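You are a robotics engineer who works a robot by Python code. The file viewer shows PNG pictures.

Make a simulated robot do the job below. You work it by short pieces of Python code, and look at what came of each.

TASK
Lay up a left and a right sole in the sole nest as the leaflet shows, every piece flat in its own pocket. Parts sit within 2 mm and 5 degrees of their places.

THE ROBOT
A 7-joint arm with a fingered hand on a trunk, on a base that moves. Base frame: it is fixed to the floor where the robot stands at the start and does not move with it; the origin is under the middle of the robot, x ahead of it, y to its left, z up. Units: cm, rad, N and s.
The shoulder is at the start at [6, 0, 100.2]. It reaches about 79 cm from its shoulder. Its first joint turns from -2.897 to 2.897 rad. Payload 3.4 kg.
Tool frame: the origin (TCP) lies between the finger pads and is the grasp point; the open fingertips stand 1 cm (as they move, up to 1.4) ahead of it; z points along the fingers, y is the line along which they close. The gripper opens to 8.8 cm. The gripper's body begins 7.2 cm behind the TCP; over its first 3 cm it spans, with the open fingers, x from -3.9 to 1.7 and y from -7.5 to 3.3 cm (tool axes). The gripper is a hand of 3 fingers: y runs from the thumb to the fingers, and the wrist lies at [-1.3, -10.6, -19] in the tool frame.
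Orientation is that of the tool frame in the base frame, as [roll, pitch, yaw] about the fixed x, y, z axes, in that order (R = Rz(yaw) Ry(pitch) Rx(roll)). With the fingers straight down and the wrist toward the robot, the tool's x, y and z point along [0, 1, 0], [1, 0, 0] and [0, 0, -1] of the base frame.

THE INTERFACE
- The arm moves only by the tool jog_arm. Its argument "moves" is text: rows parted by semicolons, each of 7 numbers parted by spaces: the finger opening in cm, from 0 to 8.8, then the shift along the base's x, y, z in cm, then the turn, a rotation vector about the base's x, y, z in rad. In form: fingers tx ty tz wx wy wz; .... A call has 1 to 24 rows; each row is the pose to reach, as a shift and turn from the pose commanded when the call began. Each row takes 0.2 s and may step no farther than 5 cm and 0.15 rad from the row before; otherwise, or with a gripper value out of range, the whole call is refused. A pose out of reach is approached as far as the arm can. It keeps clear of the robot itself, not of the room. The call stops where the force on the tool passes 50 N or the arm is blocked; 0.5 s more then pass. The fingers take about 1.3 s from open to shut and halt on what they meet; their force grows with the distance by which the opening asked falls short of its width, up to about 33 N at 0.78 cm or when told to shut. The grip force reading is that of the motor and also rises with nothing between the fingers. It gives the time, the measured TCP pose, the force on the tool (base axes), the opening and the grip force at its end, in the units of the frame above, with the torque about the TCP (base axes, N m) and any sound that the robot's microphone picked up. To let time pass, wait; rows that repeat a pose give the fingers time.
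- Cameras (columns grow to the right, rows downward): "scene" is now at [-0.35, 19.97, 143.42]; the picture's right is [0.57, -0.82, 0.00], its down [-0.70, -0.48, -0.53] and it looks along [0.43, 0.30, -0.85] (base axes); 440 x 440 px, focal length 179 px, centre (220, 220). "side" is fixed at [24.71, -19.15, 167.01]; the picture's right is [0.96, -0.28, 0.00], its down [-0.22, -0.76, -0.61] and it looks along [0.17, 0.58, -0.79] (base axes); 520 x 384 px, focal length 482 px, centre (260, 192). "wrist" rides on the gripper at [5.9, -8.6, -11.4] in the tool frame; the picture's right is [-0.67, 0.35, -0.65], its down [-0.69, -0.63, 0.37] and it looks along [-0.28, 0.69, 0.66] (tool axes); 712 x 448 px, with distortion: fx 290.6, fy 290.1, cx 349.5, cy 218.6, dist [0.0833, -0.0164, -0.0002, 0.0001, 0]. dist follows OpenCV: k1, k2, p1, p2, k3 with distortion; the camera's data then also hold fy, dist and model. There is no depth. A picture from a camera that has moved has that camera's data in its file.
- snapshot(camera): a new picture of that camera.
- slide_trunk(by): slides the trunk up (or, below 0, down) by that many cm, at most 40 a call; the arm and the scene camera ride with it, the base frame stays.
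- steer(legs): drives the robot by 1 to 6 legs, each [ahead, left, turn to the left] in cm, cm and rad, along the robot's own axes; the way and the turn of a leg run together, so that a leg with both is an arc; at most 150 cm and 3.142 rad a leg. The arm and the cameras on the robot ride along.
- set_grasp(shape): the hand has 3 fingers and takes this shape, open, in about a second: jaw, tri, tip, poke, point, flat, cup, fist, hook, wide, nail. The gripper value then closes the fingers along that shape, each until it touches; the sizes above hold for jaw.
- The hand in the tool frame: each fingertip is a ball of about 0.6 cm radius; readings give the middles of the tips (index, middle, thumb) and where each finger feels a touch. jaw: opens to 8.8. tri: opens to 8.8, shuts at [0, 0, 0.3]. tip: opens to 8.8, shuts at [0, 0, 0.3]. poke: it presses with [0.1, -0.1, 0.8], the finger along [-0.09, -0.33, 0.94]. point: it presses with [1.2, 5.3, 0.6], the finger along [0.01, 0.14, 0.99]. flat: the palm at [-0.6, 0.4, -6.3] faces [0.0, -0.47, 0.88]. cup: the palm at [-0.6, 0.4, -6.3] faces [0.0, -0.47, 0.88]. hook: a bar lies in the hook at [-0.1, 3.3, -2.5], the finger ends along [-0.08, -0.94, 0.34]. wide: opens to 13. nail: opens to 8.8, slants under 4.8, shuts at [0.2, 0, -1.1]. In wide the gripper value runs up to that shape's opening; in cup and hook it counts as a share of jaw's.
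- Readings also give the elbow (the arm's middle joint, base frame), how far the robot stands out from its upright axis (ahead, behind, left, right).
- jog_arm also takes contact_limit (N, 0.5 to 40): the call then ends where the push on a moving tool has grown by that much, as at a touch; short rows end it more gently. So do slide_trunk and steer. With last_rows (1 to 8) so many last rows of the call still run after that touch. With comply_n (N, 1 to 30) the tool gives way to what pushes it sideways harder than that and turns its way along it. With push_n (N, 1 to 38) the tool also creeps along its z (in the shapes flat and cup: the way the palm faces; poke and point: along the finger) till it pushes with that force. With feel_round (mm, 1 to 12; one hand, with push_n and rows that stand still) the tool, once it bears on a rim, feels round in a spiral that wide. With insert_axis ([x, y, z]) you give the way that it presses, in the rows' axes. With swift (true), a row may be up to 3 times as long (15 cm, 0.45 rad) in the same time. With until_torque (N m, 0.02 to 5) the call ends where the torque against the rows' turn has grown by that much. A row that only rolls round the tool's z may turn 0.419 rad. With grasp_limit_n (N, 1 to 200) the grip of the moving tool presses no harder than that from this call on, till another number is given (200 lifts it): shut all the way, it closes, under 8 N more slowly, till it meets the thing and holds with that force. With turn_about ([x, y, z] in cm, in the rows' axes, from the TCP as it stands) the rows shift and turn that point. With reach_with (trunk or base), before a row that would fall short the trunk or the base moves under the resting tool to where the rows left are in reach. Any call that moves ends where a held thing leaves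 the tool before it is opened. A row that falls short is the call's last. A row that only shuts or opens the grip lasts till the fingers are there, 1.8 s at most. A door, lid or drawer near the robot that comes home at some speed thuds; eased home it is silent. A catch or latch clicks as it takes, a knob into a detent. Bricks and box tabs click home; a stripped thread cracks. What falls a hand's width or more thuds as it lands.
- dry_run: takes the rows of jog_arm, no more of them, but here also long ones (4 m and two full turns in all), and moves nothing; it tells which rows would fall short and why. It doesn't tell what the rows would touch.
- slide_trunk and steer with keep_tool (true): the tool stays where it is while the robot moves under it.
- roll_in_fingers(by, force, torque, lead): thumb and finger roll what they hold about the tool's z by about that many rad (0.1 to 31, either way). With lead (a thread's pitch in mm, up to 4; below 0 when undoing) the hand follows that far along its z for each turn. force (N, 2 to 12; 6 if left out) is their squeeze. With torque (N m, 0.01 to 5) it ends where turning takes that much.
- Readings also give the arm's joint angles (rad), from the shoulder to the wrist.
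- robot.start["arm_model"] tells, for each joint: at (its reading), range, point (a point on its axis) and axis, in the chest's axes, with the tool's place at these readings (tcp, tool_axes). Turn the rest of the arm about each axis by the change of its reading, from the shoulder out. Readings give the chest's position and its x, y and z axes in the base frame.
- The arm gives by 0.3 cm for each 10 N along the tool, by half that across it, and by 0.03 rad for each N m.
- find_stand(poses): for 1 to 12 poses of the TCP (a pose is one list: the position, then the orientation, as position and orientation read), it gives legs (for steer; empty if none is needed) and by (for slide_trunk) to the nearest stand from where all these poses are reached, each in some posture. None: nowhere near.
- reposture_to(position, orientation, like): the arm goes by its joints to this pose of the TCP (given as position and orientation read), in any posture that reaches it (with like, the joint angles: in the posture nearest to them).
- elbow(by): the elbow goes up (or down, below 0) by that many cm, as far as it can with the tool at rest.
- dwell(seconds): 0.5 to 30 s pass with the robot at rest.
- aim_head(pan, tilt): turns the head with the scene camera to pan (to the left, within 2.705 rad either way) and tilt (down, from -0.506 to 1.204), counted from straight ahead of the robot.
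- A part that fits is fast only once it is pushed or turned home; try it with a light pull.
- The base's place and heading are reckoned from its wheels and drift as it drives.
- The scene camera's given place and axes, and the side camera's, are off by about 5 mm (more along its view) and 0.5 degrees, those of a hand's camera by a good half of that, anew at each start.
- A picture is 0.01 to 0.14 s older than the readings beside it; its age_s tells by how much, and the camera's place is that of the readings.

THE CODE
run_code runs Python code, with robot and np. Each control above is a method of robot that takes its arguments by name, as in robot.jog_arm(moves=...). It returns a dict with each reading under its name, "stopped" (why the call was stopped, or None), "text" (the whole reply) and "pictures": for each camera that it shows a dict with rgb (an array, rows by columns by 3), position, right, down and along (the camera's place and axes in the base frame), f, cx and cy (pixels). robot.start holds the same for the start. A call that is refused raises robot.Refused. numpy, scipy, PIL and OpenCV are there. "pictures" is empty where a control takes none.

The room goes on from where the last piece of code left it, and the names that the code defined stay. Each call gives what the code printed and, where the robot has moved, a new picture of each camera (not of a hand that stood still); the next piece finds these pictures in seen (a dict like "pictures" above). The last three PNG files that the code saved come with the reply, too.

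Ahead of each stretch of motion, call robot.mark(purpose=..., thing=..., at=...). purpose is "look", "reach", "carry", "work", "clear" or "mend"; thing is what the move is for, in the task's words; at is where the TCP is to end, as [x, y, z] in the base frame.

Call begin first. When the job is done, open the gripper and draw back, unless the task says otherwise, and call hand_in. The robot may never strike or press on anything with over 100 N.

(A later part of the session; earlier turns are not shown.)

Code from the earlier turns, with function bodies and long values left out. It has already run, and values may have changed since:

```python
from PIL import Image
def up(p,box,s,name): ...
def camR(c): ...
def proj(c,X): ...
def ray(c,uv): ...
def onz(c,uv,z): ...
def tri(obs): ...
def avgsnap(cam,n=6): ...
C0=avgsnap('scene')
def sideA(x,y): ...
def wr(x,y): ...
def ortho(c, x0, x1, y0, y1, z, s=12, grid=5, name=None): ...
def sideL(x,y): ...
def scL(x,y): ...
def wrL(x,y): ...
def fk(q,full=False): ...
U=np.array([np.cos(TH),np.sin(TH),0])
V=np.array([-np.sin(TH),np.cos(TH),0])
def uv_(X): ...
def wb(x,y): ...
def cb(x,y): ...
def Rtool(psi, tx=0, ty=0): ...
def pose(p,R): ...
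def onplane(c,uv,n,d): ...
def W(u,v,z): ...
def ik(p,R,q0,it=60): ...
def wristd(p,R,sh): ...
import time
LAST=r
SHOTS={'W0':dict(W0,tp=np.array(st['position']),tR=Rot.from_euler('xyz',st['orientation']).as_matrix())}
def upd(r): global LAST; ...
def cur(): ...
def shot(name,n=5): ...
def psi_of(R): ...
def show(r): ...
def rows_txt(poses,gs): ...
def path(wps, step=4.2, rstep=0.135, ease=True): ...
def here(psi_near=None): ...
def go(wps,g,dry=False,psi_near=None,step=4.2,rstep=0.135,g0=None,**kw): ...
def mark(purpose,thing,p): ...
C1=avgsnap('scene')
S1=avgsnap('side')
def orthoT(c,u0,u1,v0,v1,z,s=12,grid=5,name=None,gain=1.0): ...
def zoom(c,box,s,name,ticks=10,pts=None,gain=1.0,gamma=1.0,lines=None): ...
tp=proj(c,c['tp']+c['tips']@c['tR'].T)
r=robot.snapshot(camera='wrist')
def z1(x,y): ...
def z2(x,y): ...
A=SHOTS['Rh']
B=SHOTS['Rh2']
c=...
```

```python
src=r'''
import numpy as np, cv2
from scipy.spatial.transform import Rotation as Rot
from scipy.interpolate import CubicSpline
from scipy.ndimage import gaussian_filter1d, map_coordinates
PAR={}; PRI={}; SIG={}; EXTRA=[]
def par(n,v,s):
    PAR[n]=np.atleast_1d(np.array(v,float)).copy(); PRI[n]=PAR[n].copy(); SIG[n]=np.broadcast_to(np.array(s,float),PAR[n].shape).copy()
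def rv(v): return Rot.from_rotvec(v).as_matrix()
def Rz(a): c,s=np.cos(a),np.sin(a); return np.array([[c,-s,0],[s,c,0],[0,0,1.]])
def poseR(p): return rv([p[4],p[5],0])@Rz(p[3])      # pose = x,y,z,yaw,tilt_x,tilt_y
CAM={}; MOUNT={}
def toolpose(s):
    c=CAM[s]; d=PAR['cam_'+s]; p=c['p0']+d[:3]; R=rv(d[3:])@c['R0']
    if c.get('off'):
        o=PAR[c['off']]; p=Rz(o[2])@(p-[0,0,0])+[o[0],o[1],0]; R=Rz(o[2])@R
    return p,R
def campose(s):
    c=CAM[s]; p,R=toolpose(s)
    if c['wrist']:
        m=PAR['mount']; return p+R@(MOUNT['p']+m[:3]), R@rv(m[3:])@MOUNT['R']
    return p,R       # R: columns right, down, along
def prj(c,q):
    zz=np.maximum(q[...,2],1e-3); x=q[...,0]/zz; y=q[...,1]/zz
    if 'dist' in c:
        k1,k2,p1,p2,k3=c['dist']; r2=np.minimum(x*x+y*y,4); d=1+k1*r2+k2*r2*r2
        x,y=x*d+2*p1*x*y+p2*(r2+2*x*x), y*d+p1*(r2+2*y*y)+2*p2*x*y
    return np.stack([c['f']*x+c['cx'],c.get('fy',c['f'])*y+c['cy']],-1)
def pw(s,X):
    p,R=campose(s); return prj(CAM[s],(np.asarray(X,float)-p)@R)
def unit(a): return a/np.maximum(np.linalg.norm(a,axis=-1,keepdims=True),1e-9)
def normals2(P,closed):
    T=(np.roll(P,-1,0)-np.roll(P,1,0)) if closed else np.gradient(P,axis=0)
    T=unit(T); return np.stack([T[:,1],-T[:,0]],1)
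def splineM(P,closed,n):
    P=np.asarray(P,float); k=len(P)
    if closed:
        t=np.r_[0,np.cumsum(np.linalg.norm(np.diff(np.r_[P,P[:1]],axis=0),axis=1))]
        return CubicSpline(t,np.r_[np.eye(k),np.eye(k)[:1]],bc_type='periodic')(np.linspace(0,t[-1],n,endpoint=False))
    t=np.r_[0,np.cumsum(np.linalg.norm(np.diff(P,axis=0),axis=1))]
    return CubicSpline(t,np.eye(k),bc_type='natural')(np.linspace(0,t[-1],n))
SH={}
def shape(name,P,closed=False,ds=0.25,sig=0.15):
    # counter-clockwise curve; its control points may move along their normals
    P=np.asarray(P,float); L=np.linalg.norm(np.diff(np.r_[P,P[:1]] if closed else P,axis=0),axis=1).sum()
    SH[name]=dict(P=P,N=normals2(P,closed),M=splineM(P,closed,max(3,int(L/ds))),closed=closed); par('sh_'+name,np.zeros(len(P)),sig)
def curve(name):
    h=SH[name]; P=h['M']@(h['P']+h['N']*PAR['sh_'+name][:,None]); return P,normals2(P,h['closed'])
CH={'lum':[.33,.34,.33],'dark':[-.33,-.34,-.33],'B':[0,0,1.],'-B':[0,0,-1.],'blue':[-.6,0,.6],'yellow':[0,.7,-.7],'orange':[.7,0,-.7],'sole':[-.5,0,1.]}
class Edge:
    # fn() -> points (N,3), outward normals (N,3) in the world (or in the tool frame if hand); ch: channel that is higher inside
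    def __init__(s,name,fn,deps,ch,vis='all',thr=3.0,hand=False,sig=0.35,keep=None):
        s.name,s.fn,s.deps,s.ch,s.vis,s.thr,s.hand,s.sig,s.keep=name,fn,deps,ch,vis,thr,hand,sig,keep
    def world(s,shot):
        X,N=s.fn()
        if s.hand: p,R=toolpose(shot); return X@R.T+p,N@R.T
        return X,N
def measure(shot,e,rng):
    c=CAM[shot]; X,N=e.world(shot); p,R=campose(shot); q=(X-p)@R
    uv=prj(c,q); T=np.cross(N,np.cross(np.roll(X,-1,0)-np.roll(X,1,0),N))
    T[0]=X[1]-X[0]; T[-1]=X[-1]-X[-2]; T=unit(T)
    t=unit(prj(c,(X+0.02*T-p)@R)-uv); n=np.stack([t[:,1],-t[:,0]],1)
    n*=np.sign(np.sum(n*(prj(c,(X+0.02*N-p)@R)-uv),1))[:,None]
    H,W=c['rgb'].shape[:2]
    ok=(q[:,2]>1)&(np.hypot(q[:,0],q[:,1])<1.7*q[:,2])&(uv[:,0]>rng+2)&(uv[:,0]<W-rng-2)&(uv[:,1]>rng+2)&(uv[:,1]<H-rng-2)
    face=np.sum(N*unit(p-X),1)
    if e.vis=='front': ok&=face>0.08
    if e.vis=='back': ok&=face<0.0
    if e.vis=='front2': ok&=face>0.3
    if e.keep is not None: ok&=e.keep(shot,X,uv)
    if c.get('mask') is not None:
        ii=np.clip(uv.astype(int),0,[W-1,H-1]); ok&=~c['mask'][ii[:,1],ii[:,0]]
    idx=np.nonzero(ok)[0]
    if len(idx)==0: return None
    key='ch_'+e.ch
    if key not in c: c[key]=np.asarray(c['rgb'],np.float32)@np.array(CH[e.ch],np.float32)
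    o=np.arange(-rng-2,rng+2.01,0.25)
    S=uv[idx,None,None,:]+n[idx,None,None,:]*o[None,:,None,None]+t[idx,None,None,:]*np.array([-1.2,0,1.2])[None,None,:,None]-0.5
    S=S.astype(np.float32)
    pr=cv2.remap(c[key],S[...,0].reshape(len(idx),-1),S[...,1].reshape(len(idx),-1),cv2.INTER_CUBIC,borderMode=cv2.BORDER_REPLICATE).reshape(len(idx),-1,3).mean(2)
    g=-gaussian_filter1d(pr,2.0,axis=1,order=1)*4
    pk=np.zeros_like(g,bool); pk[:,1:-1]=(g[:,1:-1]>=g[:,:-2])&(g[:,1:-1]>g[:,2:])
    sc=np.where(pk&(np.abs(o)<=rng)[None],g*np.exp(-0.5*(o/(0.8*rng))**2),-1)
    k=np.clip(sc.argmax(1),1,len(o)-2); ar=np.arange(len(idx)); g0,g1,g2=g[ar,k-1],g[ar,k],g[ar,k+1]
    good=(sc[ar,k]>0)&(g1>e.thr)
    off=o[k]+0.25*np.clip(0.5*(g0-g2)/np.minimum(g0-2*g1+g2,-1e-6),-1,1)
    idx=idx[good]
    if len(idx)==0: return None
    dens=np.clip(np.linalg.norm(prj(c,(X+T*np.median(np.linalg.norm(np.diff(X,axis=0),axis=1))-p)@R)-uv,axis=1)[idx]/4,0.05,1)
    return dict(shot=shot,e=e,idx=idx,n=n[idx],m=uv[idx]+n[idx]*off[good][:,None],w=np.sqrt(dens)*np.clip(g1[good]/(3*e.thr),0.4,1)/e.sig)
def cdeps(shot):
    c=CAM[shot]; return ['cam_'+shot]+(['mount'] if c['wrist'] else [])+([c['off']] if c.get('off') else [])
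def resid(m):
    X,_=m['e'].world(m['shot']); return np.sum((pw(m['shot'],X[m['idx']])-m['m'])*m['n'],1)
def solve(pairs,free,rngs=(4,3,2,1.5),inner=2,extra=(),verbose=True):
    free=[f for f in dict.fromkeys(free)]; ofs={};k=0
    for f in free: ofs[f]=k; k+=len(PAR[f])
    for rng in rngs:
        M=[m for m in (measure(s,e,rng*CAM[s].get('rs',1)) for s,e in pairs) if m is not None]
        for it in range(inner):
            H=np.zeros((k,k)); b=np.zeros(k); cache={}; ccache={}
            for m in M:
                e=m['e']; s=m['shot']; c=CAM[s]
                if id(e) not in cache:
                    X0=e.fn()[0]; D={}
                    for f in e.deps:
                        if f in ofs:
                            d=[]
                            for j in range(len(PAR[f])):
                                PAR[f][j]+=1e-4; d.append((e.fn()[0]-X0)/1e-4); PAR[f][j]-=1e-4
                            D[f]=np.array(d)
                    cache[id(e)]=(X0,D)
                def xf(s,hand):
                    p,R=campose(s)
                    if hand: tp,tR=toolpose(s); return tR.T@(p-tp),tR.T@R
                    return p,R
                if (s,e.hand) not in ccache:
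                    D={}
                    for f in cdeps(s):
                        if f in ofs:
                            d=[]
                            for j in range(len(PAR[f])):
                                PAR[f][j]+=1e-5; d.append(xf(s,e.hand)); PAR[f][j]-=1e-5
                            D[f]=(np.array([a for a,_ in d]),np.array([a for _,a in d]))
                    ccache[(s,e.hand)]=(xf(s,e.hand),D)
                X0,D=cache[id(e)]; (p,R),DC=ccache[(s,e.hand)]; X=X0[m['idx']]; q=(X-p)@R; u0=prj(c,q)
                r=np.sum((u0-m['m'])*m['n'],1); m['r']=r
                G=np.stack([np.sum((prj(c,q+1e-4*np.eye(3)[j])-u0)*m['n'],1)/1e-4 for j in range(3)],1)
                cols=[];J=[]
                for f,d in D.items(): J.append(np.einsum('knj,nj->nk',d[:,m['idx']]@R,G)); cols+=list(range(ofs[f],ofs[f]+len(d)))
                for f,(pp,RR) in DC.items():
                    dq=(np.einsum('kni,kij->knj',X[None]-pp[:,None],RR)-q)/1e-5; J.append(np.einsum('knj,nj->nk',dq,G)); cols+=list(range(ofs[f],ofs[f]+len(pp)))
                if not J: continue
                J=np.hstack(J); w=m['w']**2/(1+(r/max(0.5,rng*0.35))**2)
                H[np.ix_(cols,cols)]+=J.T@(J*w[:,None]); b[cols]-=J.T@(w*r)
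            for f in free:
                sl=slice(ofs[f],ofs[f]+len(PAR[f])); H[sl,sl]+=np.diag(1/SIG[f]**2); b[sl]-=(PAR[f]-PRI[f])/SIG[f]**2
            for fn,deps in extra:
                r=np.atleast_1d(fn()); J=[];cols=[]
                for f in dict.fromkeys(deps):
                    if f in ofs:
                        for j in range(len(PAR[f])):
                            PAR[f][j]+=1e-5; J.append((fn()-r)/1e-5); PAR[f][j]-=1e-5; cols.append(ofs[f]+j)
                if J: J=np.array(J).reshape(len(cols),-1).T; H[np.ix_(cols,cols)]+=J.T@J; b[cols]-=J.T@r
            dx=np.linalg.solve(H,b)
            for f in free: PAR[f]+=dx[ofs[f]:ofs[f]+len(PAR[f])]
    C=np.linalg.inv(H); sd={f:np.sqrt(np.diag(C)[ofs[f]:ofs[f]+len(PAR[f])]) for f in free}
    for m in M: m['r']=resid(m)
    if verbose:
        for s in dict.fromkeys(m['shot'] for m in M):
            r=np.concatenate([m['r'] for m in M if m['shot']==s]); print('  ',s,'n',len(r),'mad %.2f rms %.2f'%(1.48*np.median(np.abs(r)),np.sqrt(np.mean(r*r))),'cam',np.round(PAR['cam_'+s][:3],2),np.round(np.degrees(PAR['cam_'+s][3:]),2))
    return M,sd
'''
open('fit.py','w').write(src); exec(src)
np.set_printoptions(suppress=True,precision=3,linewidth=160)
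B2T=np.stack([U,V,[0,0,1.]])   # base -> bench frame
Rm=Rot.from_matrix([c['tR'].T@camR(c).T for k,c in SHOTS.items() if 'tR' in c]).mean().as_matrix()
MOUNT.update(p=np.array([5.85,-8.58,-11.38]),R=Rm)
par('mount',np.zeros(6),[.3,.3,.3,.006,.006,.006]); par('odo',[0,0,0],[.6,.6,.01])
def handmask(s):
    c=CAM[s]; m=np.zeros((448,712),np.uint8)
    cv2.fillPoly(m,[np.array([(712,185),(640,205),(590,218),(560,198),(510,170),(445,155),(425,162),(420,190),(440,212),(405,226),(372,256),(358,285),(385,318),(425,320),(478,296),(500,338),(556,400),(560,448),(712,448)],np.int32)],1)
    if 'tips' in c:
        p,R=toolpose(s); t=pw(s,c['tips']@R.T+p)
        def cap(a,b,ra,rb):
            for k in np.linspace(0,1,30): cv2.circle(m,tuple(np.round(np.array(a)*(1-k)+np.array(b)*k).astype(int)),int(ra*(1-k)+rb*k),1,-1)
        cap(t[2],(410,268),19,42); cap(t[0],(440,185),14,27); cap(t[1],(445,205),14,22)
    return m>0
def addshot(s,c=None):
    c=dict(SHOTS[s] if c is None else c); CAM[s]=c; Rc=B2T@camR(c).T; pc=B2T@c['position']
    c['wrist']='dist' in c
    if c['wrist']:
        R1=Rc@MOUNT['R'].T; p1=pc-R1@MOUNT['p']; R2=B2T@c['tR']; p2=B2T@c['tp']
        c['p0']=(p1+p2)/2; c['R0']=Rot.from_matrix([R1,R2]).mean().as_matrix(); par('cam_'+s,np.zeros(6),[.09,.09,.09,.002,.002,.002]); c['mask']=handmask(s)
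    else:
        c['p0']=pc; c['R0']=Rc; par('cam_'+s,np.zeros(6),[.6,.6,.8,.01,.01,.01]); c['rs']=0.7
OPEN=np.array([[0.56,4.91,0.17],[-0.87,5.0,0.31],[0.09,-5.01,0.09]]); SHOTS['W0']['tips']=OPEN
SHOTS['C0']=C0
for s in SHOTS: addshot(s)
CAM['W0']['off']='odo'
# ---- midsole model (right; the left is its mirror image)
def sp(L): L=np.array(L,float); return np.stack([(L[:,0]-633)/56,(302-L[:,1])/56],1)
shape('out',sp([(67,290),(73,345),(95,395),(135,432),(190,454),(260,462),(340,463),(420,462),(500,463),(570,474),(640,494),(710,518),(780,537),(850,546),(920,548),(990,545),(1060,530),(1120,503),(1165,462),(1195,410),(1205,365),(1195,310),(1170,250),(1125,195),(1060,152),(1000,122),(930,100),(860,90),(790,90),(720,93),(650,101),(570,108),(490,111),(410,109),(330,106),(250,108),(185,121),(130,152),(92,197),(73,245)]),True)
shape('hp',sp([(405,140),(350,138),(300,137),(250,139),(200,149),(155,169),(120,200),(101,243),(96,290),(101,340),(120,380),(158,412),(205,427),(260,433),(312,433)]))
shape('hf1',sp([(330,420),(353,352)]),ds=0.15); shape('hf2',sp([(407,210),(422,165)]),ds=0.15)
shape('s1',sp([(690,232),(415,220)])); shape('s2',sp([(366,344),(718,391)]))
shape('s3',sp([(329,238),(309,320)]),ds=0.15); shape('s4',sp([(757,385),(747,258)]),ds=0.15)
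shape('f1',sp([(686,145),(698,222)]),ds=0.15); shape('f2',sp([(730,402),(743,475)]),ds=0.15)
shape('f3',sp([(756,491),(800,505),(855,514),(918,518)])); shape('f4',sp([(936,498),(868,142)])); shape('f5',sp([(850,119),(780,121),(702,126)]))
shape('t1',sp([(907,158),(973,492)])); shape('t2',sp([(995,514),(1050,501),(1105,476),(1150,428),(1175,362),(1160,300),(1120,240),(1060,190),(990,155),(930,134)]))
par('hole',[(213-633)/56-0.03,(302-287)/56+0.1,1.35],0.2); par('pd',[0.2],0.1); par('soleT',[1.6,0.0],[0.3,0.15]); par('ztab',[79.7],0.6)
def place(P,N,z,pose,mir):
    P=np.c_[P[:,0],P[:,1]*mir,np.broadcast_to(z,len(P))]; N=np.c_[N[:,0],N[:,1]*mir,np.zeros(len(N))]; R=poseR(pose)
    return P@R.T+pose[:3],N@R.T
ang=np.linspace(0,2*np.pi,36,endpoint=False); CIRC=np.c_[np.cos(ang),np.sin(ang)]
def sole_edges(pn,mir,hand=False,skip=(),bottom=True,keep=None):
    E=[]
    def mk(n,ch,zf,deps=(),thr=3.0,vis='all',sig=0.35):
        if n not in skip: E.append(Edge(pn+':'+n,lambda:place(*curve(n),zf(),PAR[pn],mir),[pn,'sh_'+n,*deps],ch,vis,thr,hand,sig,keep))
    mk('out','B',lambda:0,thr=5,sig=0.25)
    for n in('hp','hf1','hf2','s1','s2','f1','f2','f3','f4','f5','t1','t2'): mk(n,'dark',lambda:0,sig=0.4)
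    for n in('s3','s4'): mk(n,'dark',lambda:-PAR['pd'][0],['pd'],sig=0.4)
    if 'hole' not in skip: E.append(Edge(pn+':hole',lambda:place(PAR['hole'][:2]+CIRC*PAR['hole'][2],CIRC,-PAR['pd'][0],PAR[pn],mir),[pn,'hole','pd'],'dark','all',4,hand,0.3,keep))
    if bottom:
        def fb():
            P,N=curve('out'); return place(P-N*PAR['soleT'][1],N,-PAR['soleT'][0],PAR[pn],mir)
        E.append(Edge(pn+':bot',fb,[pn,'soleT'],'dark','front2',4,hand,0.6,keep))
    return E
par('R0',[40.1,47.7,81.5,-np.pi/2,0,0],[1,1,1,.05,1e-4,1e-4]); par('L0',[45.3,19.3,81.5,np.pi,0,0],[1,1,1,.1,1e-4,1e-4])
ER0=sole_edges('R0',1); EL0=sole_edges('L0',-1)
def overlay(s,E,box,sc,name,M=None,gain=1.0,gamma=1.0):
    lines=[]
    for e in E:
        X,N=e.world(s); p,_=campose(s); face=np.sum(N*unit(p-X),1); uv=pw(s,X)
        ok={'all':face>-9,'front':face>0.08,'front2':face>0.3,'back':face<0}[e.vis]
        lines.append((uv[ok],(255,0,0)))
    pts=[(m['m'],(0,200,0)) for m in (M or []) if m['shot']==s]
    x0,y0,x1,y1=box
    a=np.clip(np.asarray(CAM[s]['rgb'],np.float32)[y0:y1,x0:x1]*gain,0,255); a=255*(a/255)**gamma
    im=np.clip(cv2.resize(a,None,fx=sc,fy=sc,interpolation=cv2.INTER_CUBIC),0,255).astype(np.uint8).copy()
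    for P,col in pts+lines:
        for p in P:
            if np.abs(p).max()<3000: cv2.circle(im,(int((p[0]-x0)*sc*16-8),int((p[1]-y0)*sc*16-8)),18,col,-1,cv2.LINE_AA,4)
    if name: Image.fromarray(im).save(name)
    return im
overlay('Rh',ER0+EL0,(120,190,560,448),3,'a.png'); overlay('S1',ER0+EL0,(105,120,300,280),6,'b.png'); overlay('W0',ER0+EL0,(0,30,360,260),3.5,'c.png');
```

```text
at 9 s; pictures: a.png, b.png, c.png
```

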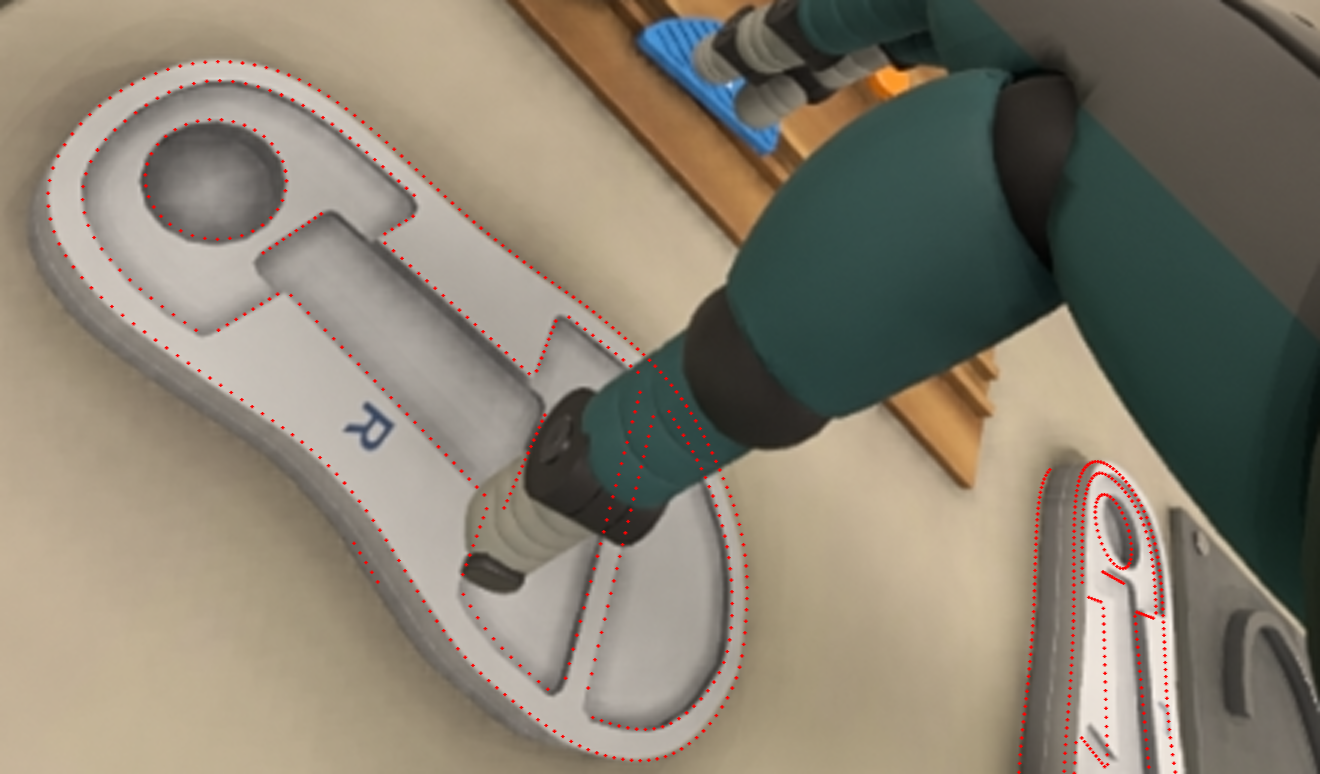

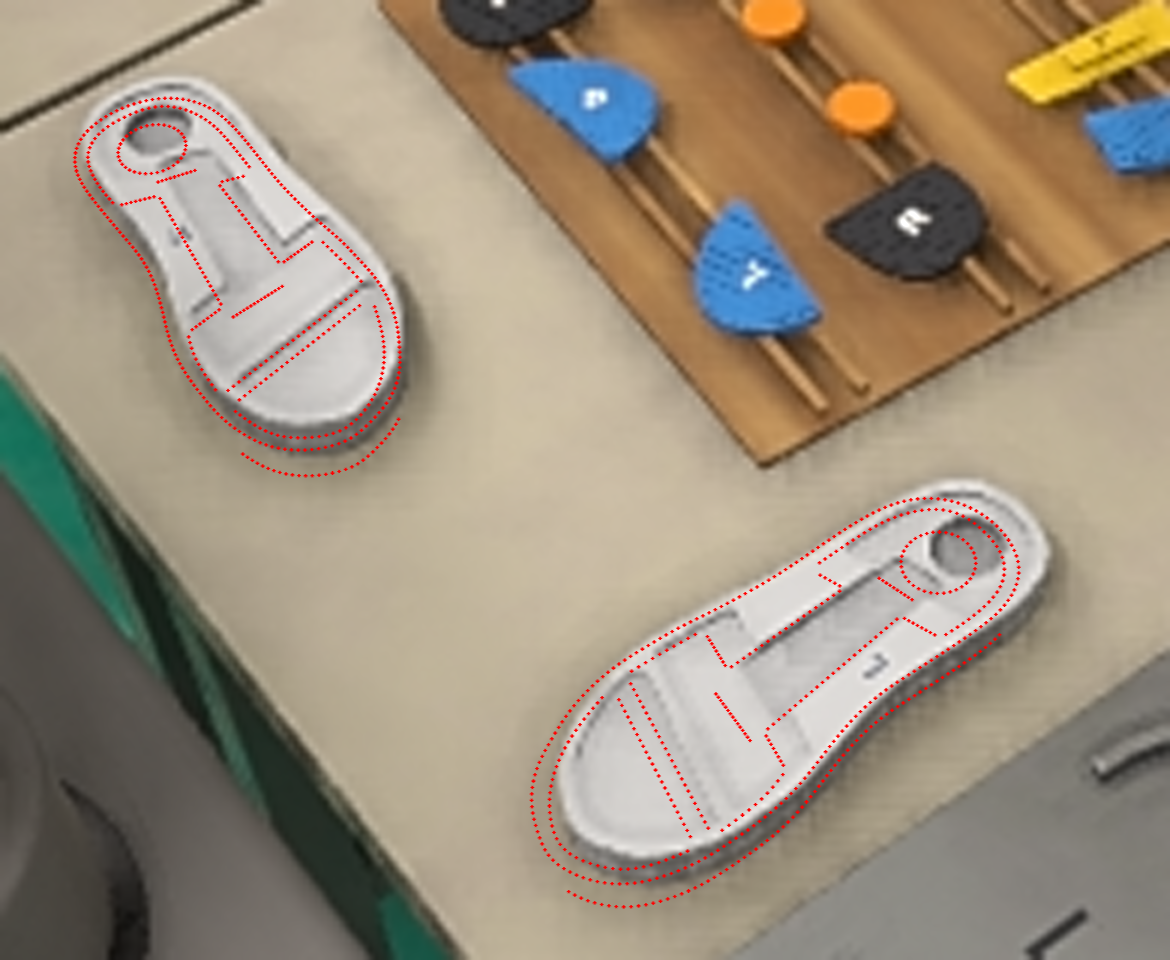

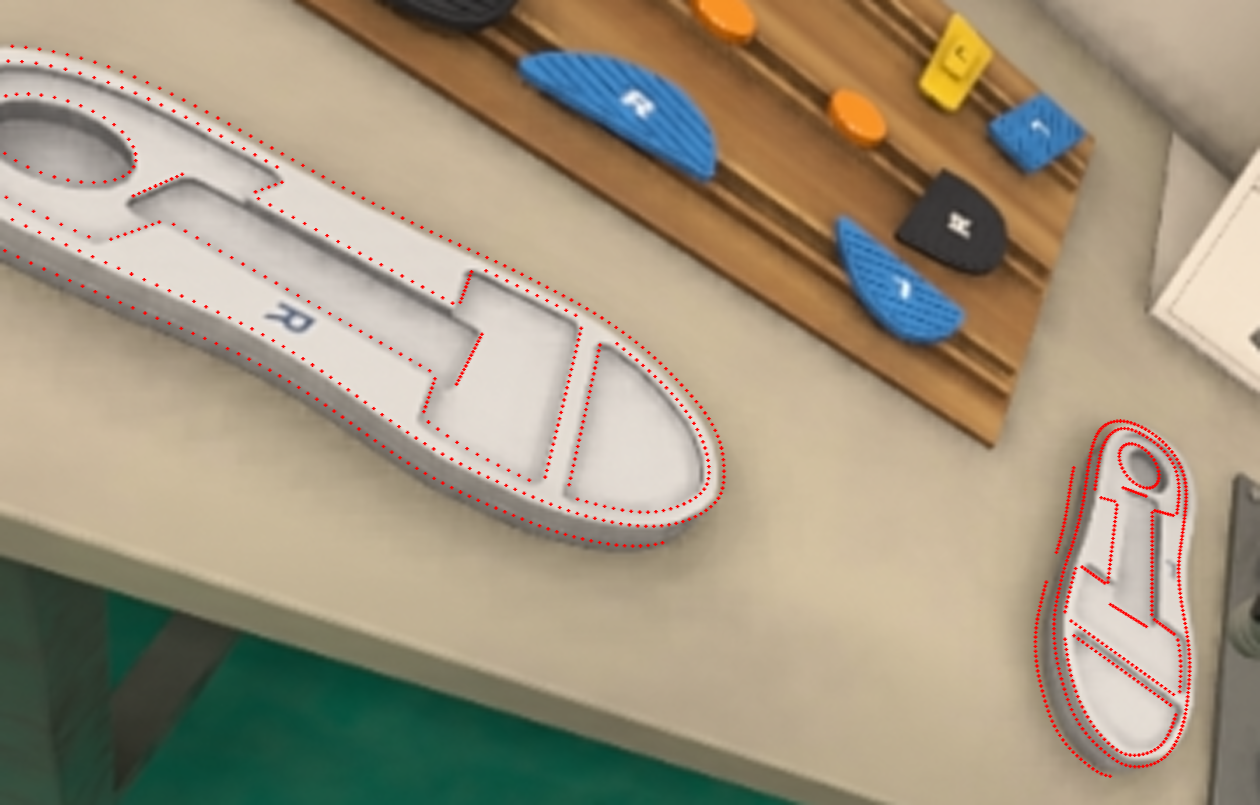

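```python
par('tray',[64,41.4,80.1,-0.05,0,0],[2,2,1,.1,1e-4,1e-4]); par('trayD',[14,15,0.4],[1,1,.1])
par('nest',[45.4,0,80.2,0,0,0],[2,2,1,.1,1e-4,1e-4]); par('nestD',[12.6,12.5,0.5],[1,1,.15])
par('seat',[0.35,-5.9,0.03],[1,1,.1]); par('wall',[0.12,0.6,0.8],[.1,.1,.3])   # right sole's place in the nest; clearance, width, height of the walls
def rect_pt(pn,dn,sx,sy): return PAR[pn][:3]+poseR(PAR[pn])@np.array([sx*PAR[dn][0],sy*PAR[dn][1],0])
def hole_pt(pn,mir): return place(PAR['hole'][None,:2],CIRC[:1],-PAR['pd'][0],PAR[pn],mir)[0][0]
def o15(s,col,row): return proj(SHOTS[s],W(82-row/15,64-col/15,81.5))
PF={'tNL':(lambda:rect_pt('tray','trayD',-1,1),['tray','trayD']),'tNR':(lambda:rect_pt('tray','trayD',-1,-1),['tray','trayD']),'tFR':(lambda:rect_pt('tray','trayD',1,-1),['tray','trayD']),'tFL':(lambda:rect_pt('tray','trayD',1,1),['tray','trayD']),
'nFL':(lambda:rect_pt('nest','nestD',1,1),['nest','nestD']),'nNL':(lambda:rect_pt('nest','nestD',-1,1),['nest','nestD']),'nFR':(lambda:rect_pt('nest','nestD',1,-1),['nest','nestD']),'nNR':(lambda:rect_pt('nest','nestD',-1,-1),['nest','nestD']),
'hR':(lambda:hole_pt('R0',1),['R0']),'hL':(lambda:hole_pt('L0',-1),['L0'])}
OB=[('S1','tNL',sideA(80,330)),('W0','tNL',wr(198,38)),('Rh','tNL',(250+50/7,70+600/7)),('Rh2','tNL',z2(825,84)),
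('S1','tNR',sideA(462,796)),('W0','tNR',wr(992,550)),('Rh','tNR',(443,352)),('Rh2','tNR',(496,350)),('S1','tFR',sideA(1042,475)),('W0','tFR',wr(1095,243)),
('S1','tFL',sideA(615,80)),('Rh','tFL',(250+800/7,70+57/7)),('Rh2','tFL',(390,51)),('S1','nFL',(100+830/4,120+412/4)),('W0','nFL',wr(1240,580)),('Rh','nFL',(511,358.5)),
('S1','nNL',(100+447/4,120+682/4)),('W0','nNL',wb(688,240)),('S1','nFR',(100+1183/4,120+755/4)),('S1','hR',(105+160/6,120+130/6)),('Rh','hR',z1(355,280)),('Rh2','hR',z2(599,455)),
('S1','hL',(105+968/6,120+545/6)),('W0','hL',wr(1148,577)),('Rh','hL',(120+1120/3,190+530/3))]
for n,a in dict(tNL=(97,486),tFL=(120,80),hR=(133,627),nFL=(752,381),nNL=(748,742)).items(): OB.append(('W1',n,o15('W1',*a)))
for n,a in dict(tNL=(107,466),tNR=(547,492),tFR=(571,72),tFL=(133,56),hR=(131,619),hL=(675,432),nFL=(776,366),nFR=(1141,366),nNR=(1141,735)).items(): OB.append(('C1',n,o15('C1',*a)))
XP=[((lambda s=s,n=n,uv=np.array(uv):(pw(s,PF[n][0]())-uv)/1.0),PF[n][1]+cdeps(s)) for s,n,uv in OB]
# fingertip balls seen in the wrist pictures fix the mount
def tipres(s,i,uv,sg=0.8): return ((lambda:(prj(CAM[s],(CAM[s]['tips'][i]-MOUNT['p']-PAR['mount'][:3])@(rv(PAR['mount'][3:])@MOUNT['R']))-np.array(uv))/sg),['mount'])
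XT=[tipres('Rh',1,(250+860/7,70+1085/7)),tipres('Rh',0,(250+762/7,70+980/7)),tipres('Rh2',0,z2(1040,446)),tipres('Rh2',1,z2(1110,481))]
XZ=[(lambda:np.array([PAR['R0'][2]-PAR['soleT'][0]-PAR['ztab'][0],PAR['L0'][2]-PAR['R0'][2],PAR['tray'][2]-PAR['trayD'][2]-PAR['ztab'][0],PAR['nest'][2]-PAR['nestD'][2]-PAR['ztab'][0]])/0.005,['R0','L0','soleT','ztab','tray','trayD','nest','nestD'])]
S_=['W0','W1','Rh','Rh2','S1','C1']
FR0=['cam_'+s for s in S_]+['mount','odo','tray','trayD','nest','nestD','R0','L0','ztab','soleT']
M,sd=solve([],FR0,rngs=(3,3),extra=XP+XT+XZ)
for f in FR0: print(f,PAR[f],sd[f])
print([np.round(fn(),1).tolist() for fn,_ in XP+XT])
def rect_edges(pn,dn,chtop,thr=5):
    E=[]; t=np.linspace(-0.94,0.94,50)
    for k,(nx,ny) in enumerate([(1,0),(0,1),(-1,0),(0,-1)]):
        def fn(z,nx=nx,ny=ny):
            a,b,h=PAR[dn]; P=np.c_[nx*a-ny*a*t,ny*b+nx*b*t]; return place(P,np.tile([nx,ny],(len(t),1)),-h*z,PAR[pn],1)
        E.append(Edge(pn+':top%d'%k,lambda fn=fn:fn(0),[pn,dn],chtop,'back',thr,sig=0.3)); E.append(Edge(pn+':bot%d'%k,lambda fn=fn:fn(1),[pn,dn],chtop,'front',thr,sig=0.5))
    return E
ETR=rect_edges('tray','trayD','-B'); ENP=rect_edges('nest','nestD','dark')
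def seat_pose(mir):
    n=PAR['nest']; x,y,a=PAR['seat']; return np.r_[n[:3]+poseR(n)@np.array([x,y*mir,0]),n[3]+a*mir,n[4],n[5]]
P,_=curve('out'); WI={'toe':np.nonzero(P[:,0]>5.3)[0],'heel':np.nonzero(P[:,0]<-6.5)[0]}
WI['heel']=np.r_[WI['heel'][WI['heel']>len(P)//2],WI['heel'][WI['heel']<=len(P)//2]]
def wall_edges(mir,keep=None):
    E=[]
    for w,ix in WI.items():
        def fn(k,z,ix=ix):
            P,N=curve('out'); cl,wd,h=PAR['wall']; return place((P+N*(cl+k*wd))[ix],N[ix]*(1 if k else -1),h*z,seat_pose(mir),mir)
        d=['nest','seat','wall']
        E.append(Edge('wall%d%s_in'%(mir,w),lambda fn=fn:fn(0,1),d,'lum','all',2.5,sig=0.4,keep=keep)); E.append(Edge('wall%d%s_out'%(mir,w),lambda fn=fn:fn(1,1),d,'lum','all',2.5,sig=0.4,keep=keep))
    return E
EWR=wall_edges(1); EWL=wall_edges(-1)
overlay('S1',ER0+EL0+ETR+ENP+EWR+EWL,(105,70,410,384),4,'a.png'); overlay('W1',ER0+EL0+ETR+ENP+EWR+EWL,(300,130,560,448),4,'b.png');
```

```text
cam_W0 [ 0.007 -0.002 -0.023 -0.     0.     0.   ] [0.089 0.089 0.082 0.002 0.002 0.002]
cam_W1 [-0.006  0.021  0.016 -0.     0.     0.001] [0.085 0.083 0.084 0.002 0.002 0.002]
cam_Rh [ 0.053 -0.052  0.011 -0.001  0.    -0.   ] [0.071 0.067 0.073 0.002 0.002 0.002]
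cam_Rh2 [-0.059  0.036  0.006  0.001 -0.001 -0.001] [0.072 0.068 0.075 0.002 0.002 0.002]
cam_S1 [-0.092  0.089 -0.454 -0.001  0.006 -0.   ] [0.476 0.472 0.596 0.005 0.005 0.004]
cam_C1 [ 0.011 -0.041 -0.148 -0.002  0.001  0.005] [0.43  0.464 0.477 0.006 0.006 0.005]
mount [-0.033  0.03  -0.102 -0.     0.002  0.   ] [0.091 0.162 0.157 0.003 0.003 0.004]
odo [ 0.326 -0.105  0.002] [0.23  0.29  0.004]
tray [64.884 41.611 80.077 -0.051 -0.    -0.   ] [0.271 0.156 0.199 0.005 0.    0.   ]
trayD [14.019 14.931  0.418] [0.117 0.09  0.088]
nest [46.29  -0.705 80.049  0.004 -0.    -0.   ] [0.271 0.274 0.221 0.007 0.    0.   ]
nestD [12.501 12.481  0.39 ] [0.096 0.129 0.116]
R0 [40.074 47.658 81.529 -1.57   0.    -0.   ] [0.388 0.105 0.214 0.047 0.    0.   ]
L0 [45.677 18.94  81.529  3.114  0.    -0.   ] [0.25  0.62  0.214 0.081 0.    0.   ]
ztab [79.66] [0.209]
soleT [1.87 0.  ] [0.139 0.15 ]
[[-0.6, 0.4], [0.2, 0.3], [0.7, -0.0], [0.5, -0.5], [0.3, -0.3], [0.4, 0.0], [-0.4, 0.1], [-0.8, 1.2], [-0.1, -0.4], [-0.3, -0.1], [0.5, 0.1], [-0.9, 0.3], [0.1, -0.7], [0.1, 0.2], [-0.7, -0.4], [0.7, -0.2], [0.3, -0.6], [-0.2, 0.3], [-0.4, 0.3], [-0.1, 0.1], [0.3, -0.2], [-0.2, 0.0], [0.0, 0.3], [-0.0, -0.3], [-0.2, 0.1], [0.1, -0.6], [-0.6, -0.4], [-0.3, 0.2], [-0.3, -0.2], [0.7, 0.4], [0.1, -0.2], [-0.2, -0.2], [0.1, 0.6], [-0.4, -0.2], [0.3, 0.3], [0.0, 0.1], [-0.1, -0.1], [0.1, -0.0], [-0.1, -0.3], [-0.5, -0.5], [0.2, -0.5], [1.1, 0.7], [-0.8, 0.2]]
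at 9 s; pictures: a.png, b.png
```

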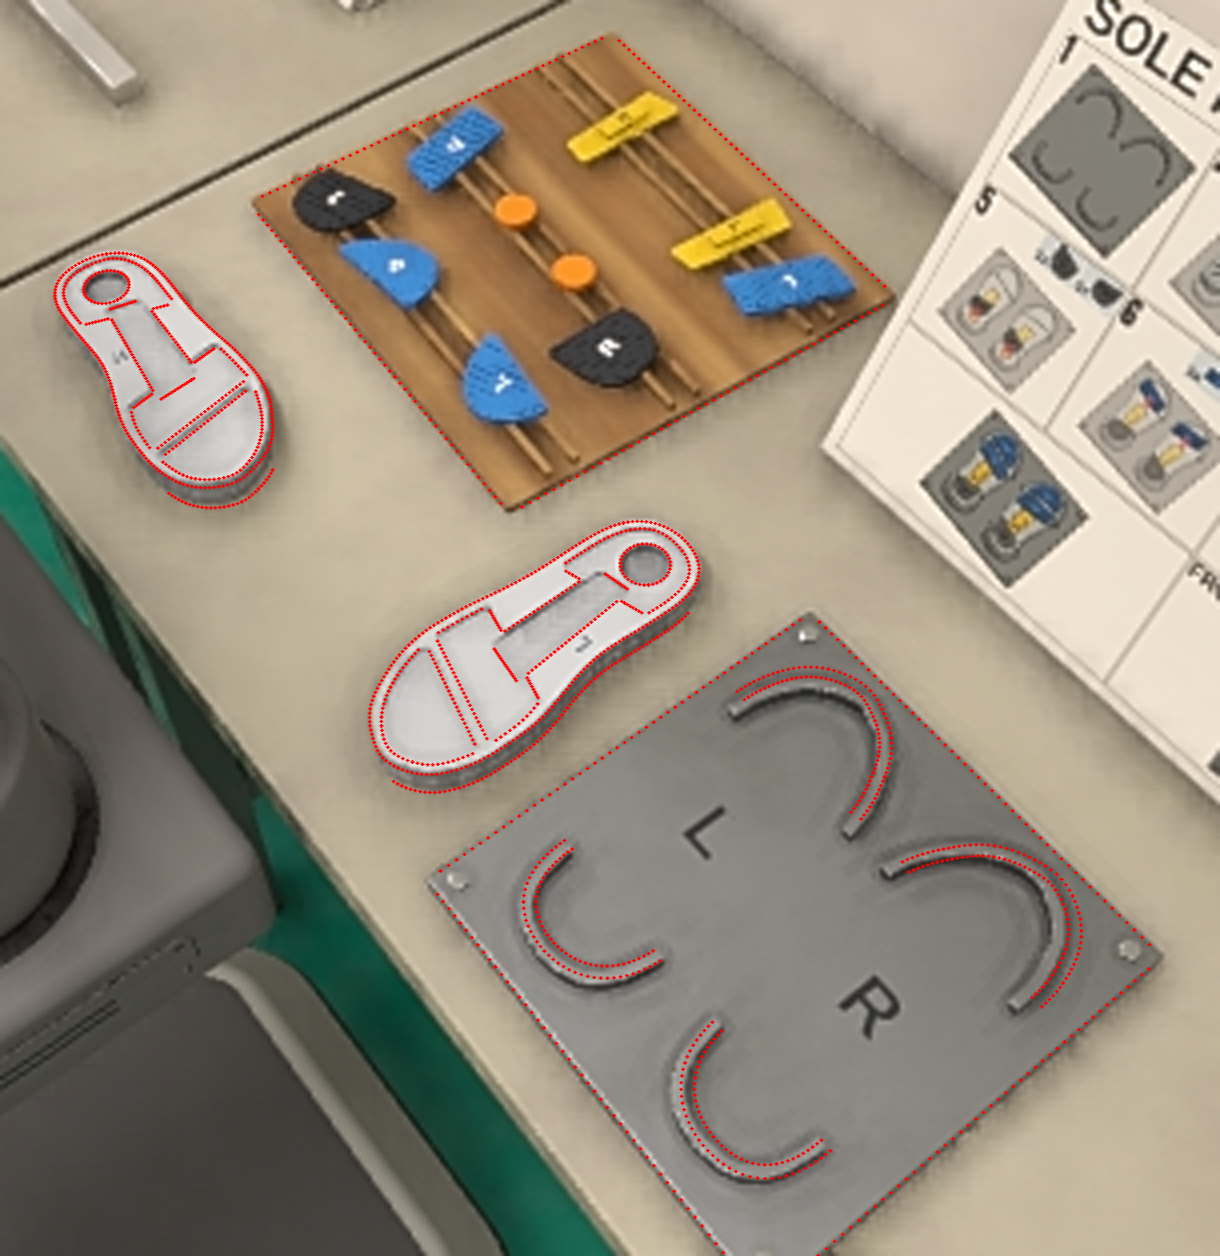

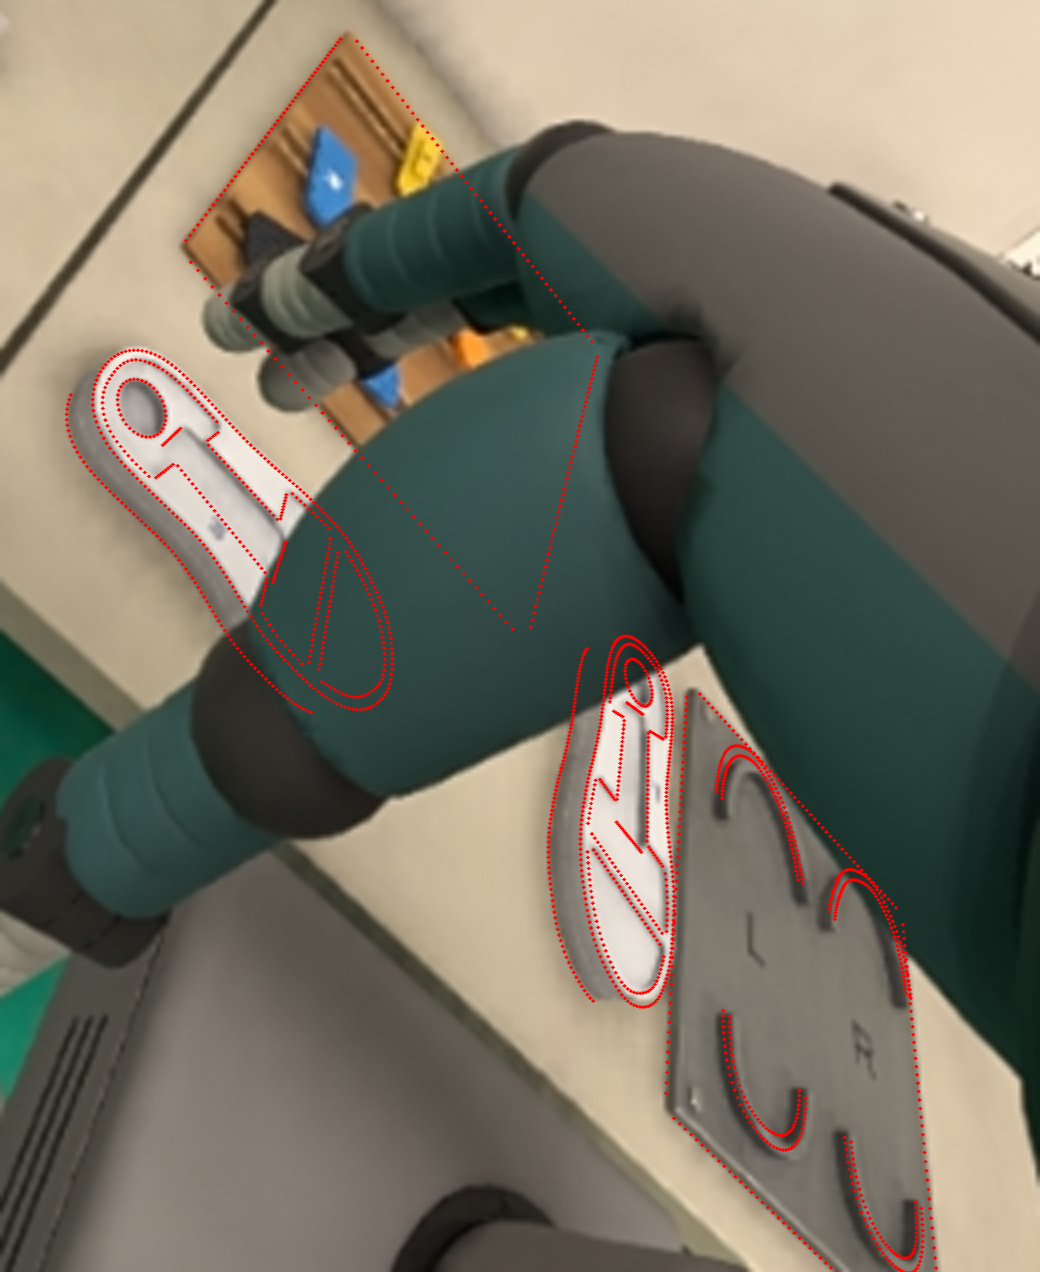

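```python
PAR['seat'][:]=PRI['seat'][:]=[-0.1,-5.75,0.02]
CAM['C1']['mask']=np.zeros((440,440),np.uint8); cv2.fillPoly(CAM['C1']['mask'],[np.array([(205,262),(225,232),(262,217),(290,240),(325,275),(320,440),(60,440),(70,350),(150,285)])],1); CAM['C1']['mask']=CAM['C1']['mask']>0
SHP=['sh_'+n for n in SH]+['hole','pd']
ALL=ER0+EL0+ETR+ENP+EWR+EWL
PAIRS=[(s,e) for s in('W0','W1','Rh','Rh2','S1') for e in ALL if not(s in('Rh','Rh2') and e in EWR+EWL+EL0[1:-1])]+[('C1',e) for e in ALL if e.name.split(':')[-1][:3] in('out','top','bot','hol')]
t0=time.time()
M,sd=solve(PAIRS,FR0+['seat'],rngs=(3,2.5,2),extra=XT+XZ)
M,sd=solve(PAIRS,FR0+['seat','wall']+SHP,rngs=(2,2,1.5,1.5),extra=XT+XZ); print(time.time()-t0)
for f in FR0[6:]+['seat','wall','hole','pd']: print(f,PAR[f],sd[f])
for s in('Rh','Rh2'): print(s,toolpose(s)[0],B2T@SHOTS[s]['tp'])
overlay('Rh2',ALL,(140,160,450,448),4.2,'a.png',M); overlay('S1',ALL,(190,190,410,384),6,'b.png',M);
```

```text
W0 n 1304 mad 0.27 rms 0.35 cam [ 0.   -0.    0.27] [-0.01 -0.05  0.  ]
   W1 n 1160 mad 0.29 rms 0.43 cam [-0.22  0.23  0.03] [-0.03  0.02 -0.03]
   Rh n 721 mad 0.29 rms 0.47 cam [ 0.15 -0.12 -0.12] [-0.02 -0.02  0.02]
   Rh2 n 580 mad 0.34 rms 0.60 cam [ 0.05 -0.04 -0.19] [0.01 0.02 0.  ]
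   S1 n 1863 mad 0.23 rms 0.28 cam [ 0.23 -1.62  0.36] [0.1  0.44 0.19]
   C1 n 752 mad 0.18 rms 0.24 cam [-0.31 -0.52  0.85] [-0.18  0.11  0.45]
   W0 n 1302 mad 0.12 rms 0.18 cam [ 0.   -0.    0.05] [ 0.02 -0.08  0.01]
   W1 n 1145 mad 0.24 rms 0.30 cam [-0.09  0.11  0.08] [-0.01  0.02  0.  ]
   Rh n 720 mad 0.11 rms 0.17 cam [ 0.1  -0.09 -0.05] [-0.04  0.   -0.01]
   Rh2 n 578 mad 0.11 rms 0.18 cam [-0.02  0.01 -0.07] [-0.01  0.03 -0.01]
   S1 n 1864 mad 0.14 rms 0.17 cam [ 0.07 -0.55 -0.63] [0.12 0.29 0.08]
   C1 n 746 mad 0.17 rms 0.23 cam [-0.1  -0.49  0.31] [-0.    0.09  0.42]
7.970062732696533
mount [ 0.03  -0.019 -0.083 -0.002 -0.001  0.001] [0.079 0.154 0.138 0.001 0.001 0.003]
odo [ 0.137 -0.103  0.001] [0.142 0.137 0.002]
tray [65.085 41.425 80.191 -0.055 -0.     0.   ] [0.166 0.127 0.147 0.003 0.    0.   ]
trayD [14.101 15.106  0.522] [0.027 0.025 0.022]
nest [46.322 -1.082 80.272  0.004  0.     0.   ] [0.2   0.133 0.149 0.003 0.    0.   ]
nestD [12.609 12.604  0.604] [0.025 0.025 0.031]
R0 [40.16  47.647 81.653 -1.573  0.     0.   ] [0.157 0.094 0.145 0.003 0.    0.   ]
L0 [45.847 18.661 81.653  3.114 -0.    -0.   ] [0.172 0.113 0.145 0.003 0.    0.   ]
ztab [79.667] [0.147]
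soleT [ 1.988 -0.047] [0.014 0.015]
seat [-0.081 -5.516  0.059] [0.016 0.012 0.001]
wall [0.058 0.598 0.998] [0.015 0.013 0.023]
hole [-7.474  0.324  1.374] [0.023 0.016 0.003]
pd [0.298] [0.012]
Rh [40.537 49.365 90.032] [40.378 49.468 90.06 ]
Rh2 [40.849 49.633 84.206] [40.893 49.81  84.18 ]
at 9 s; pictures: a.png, b.png
```

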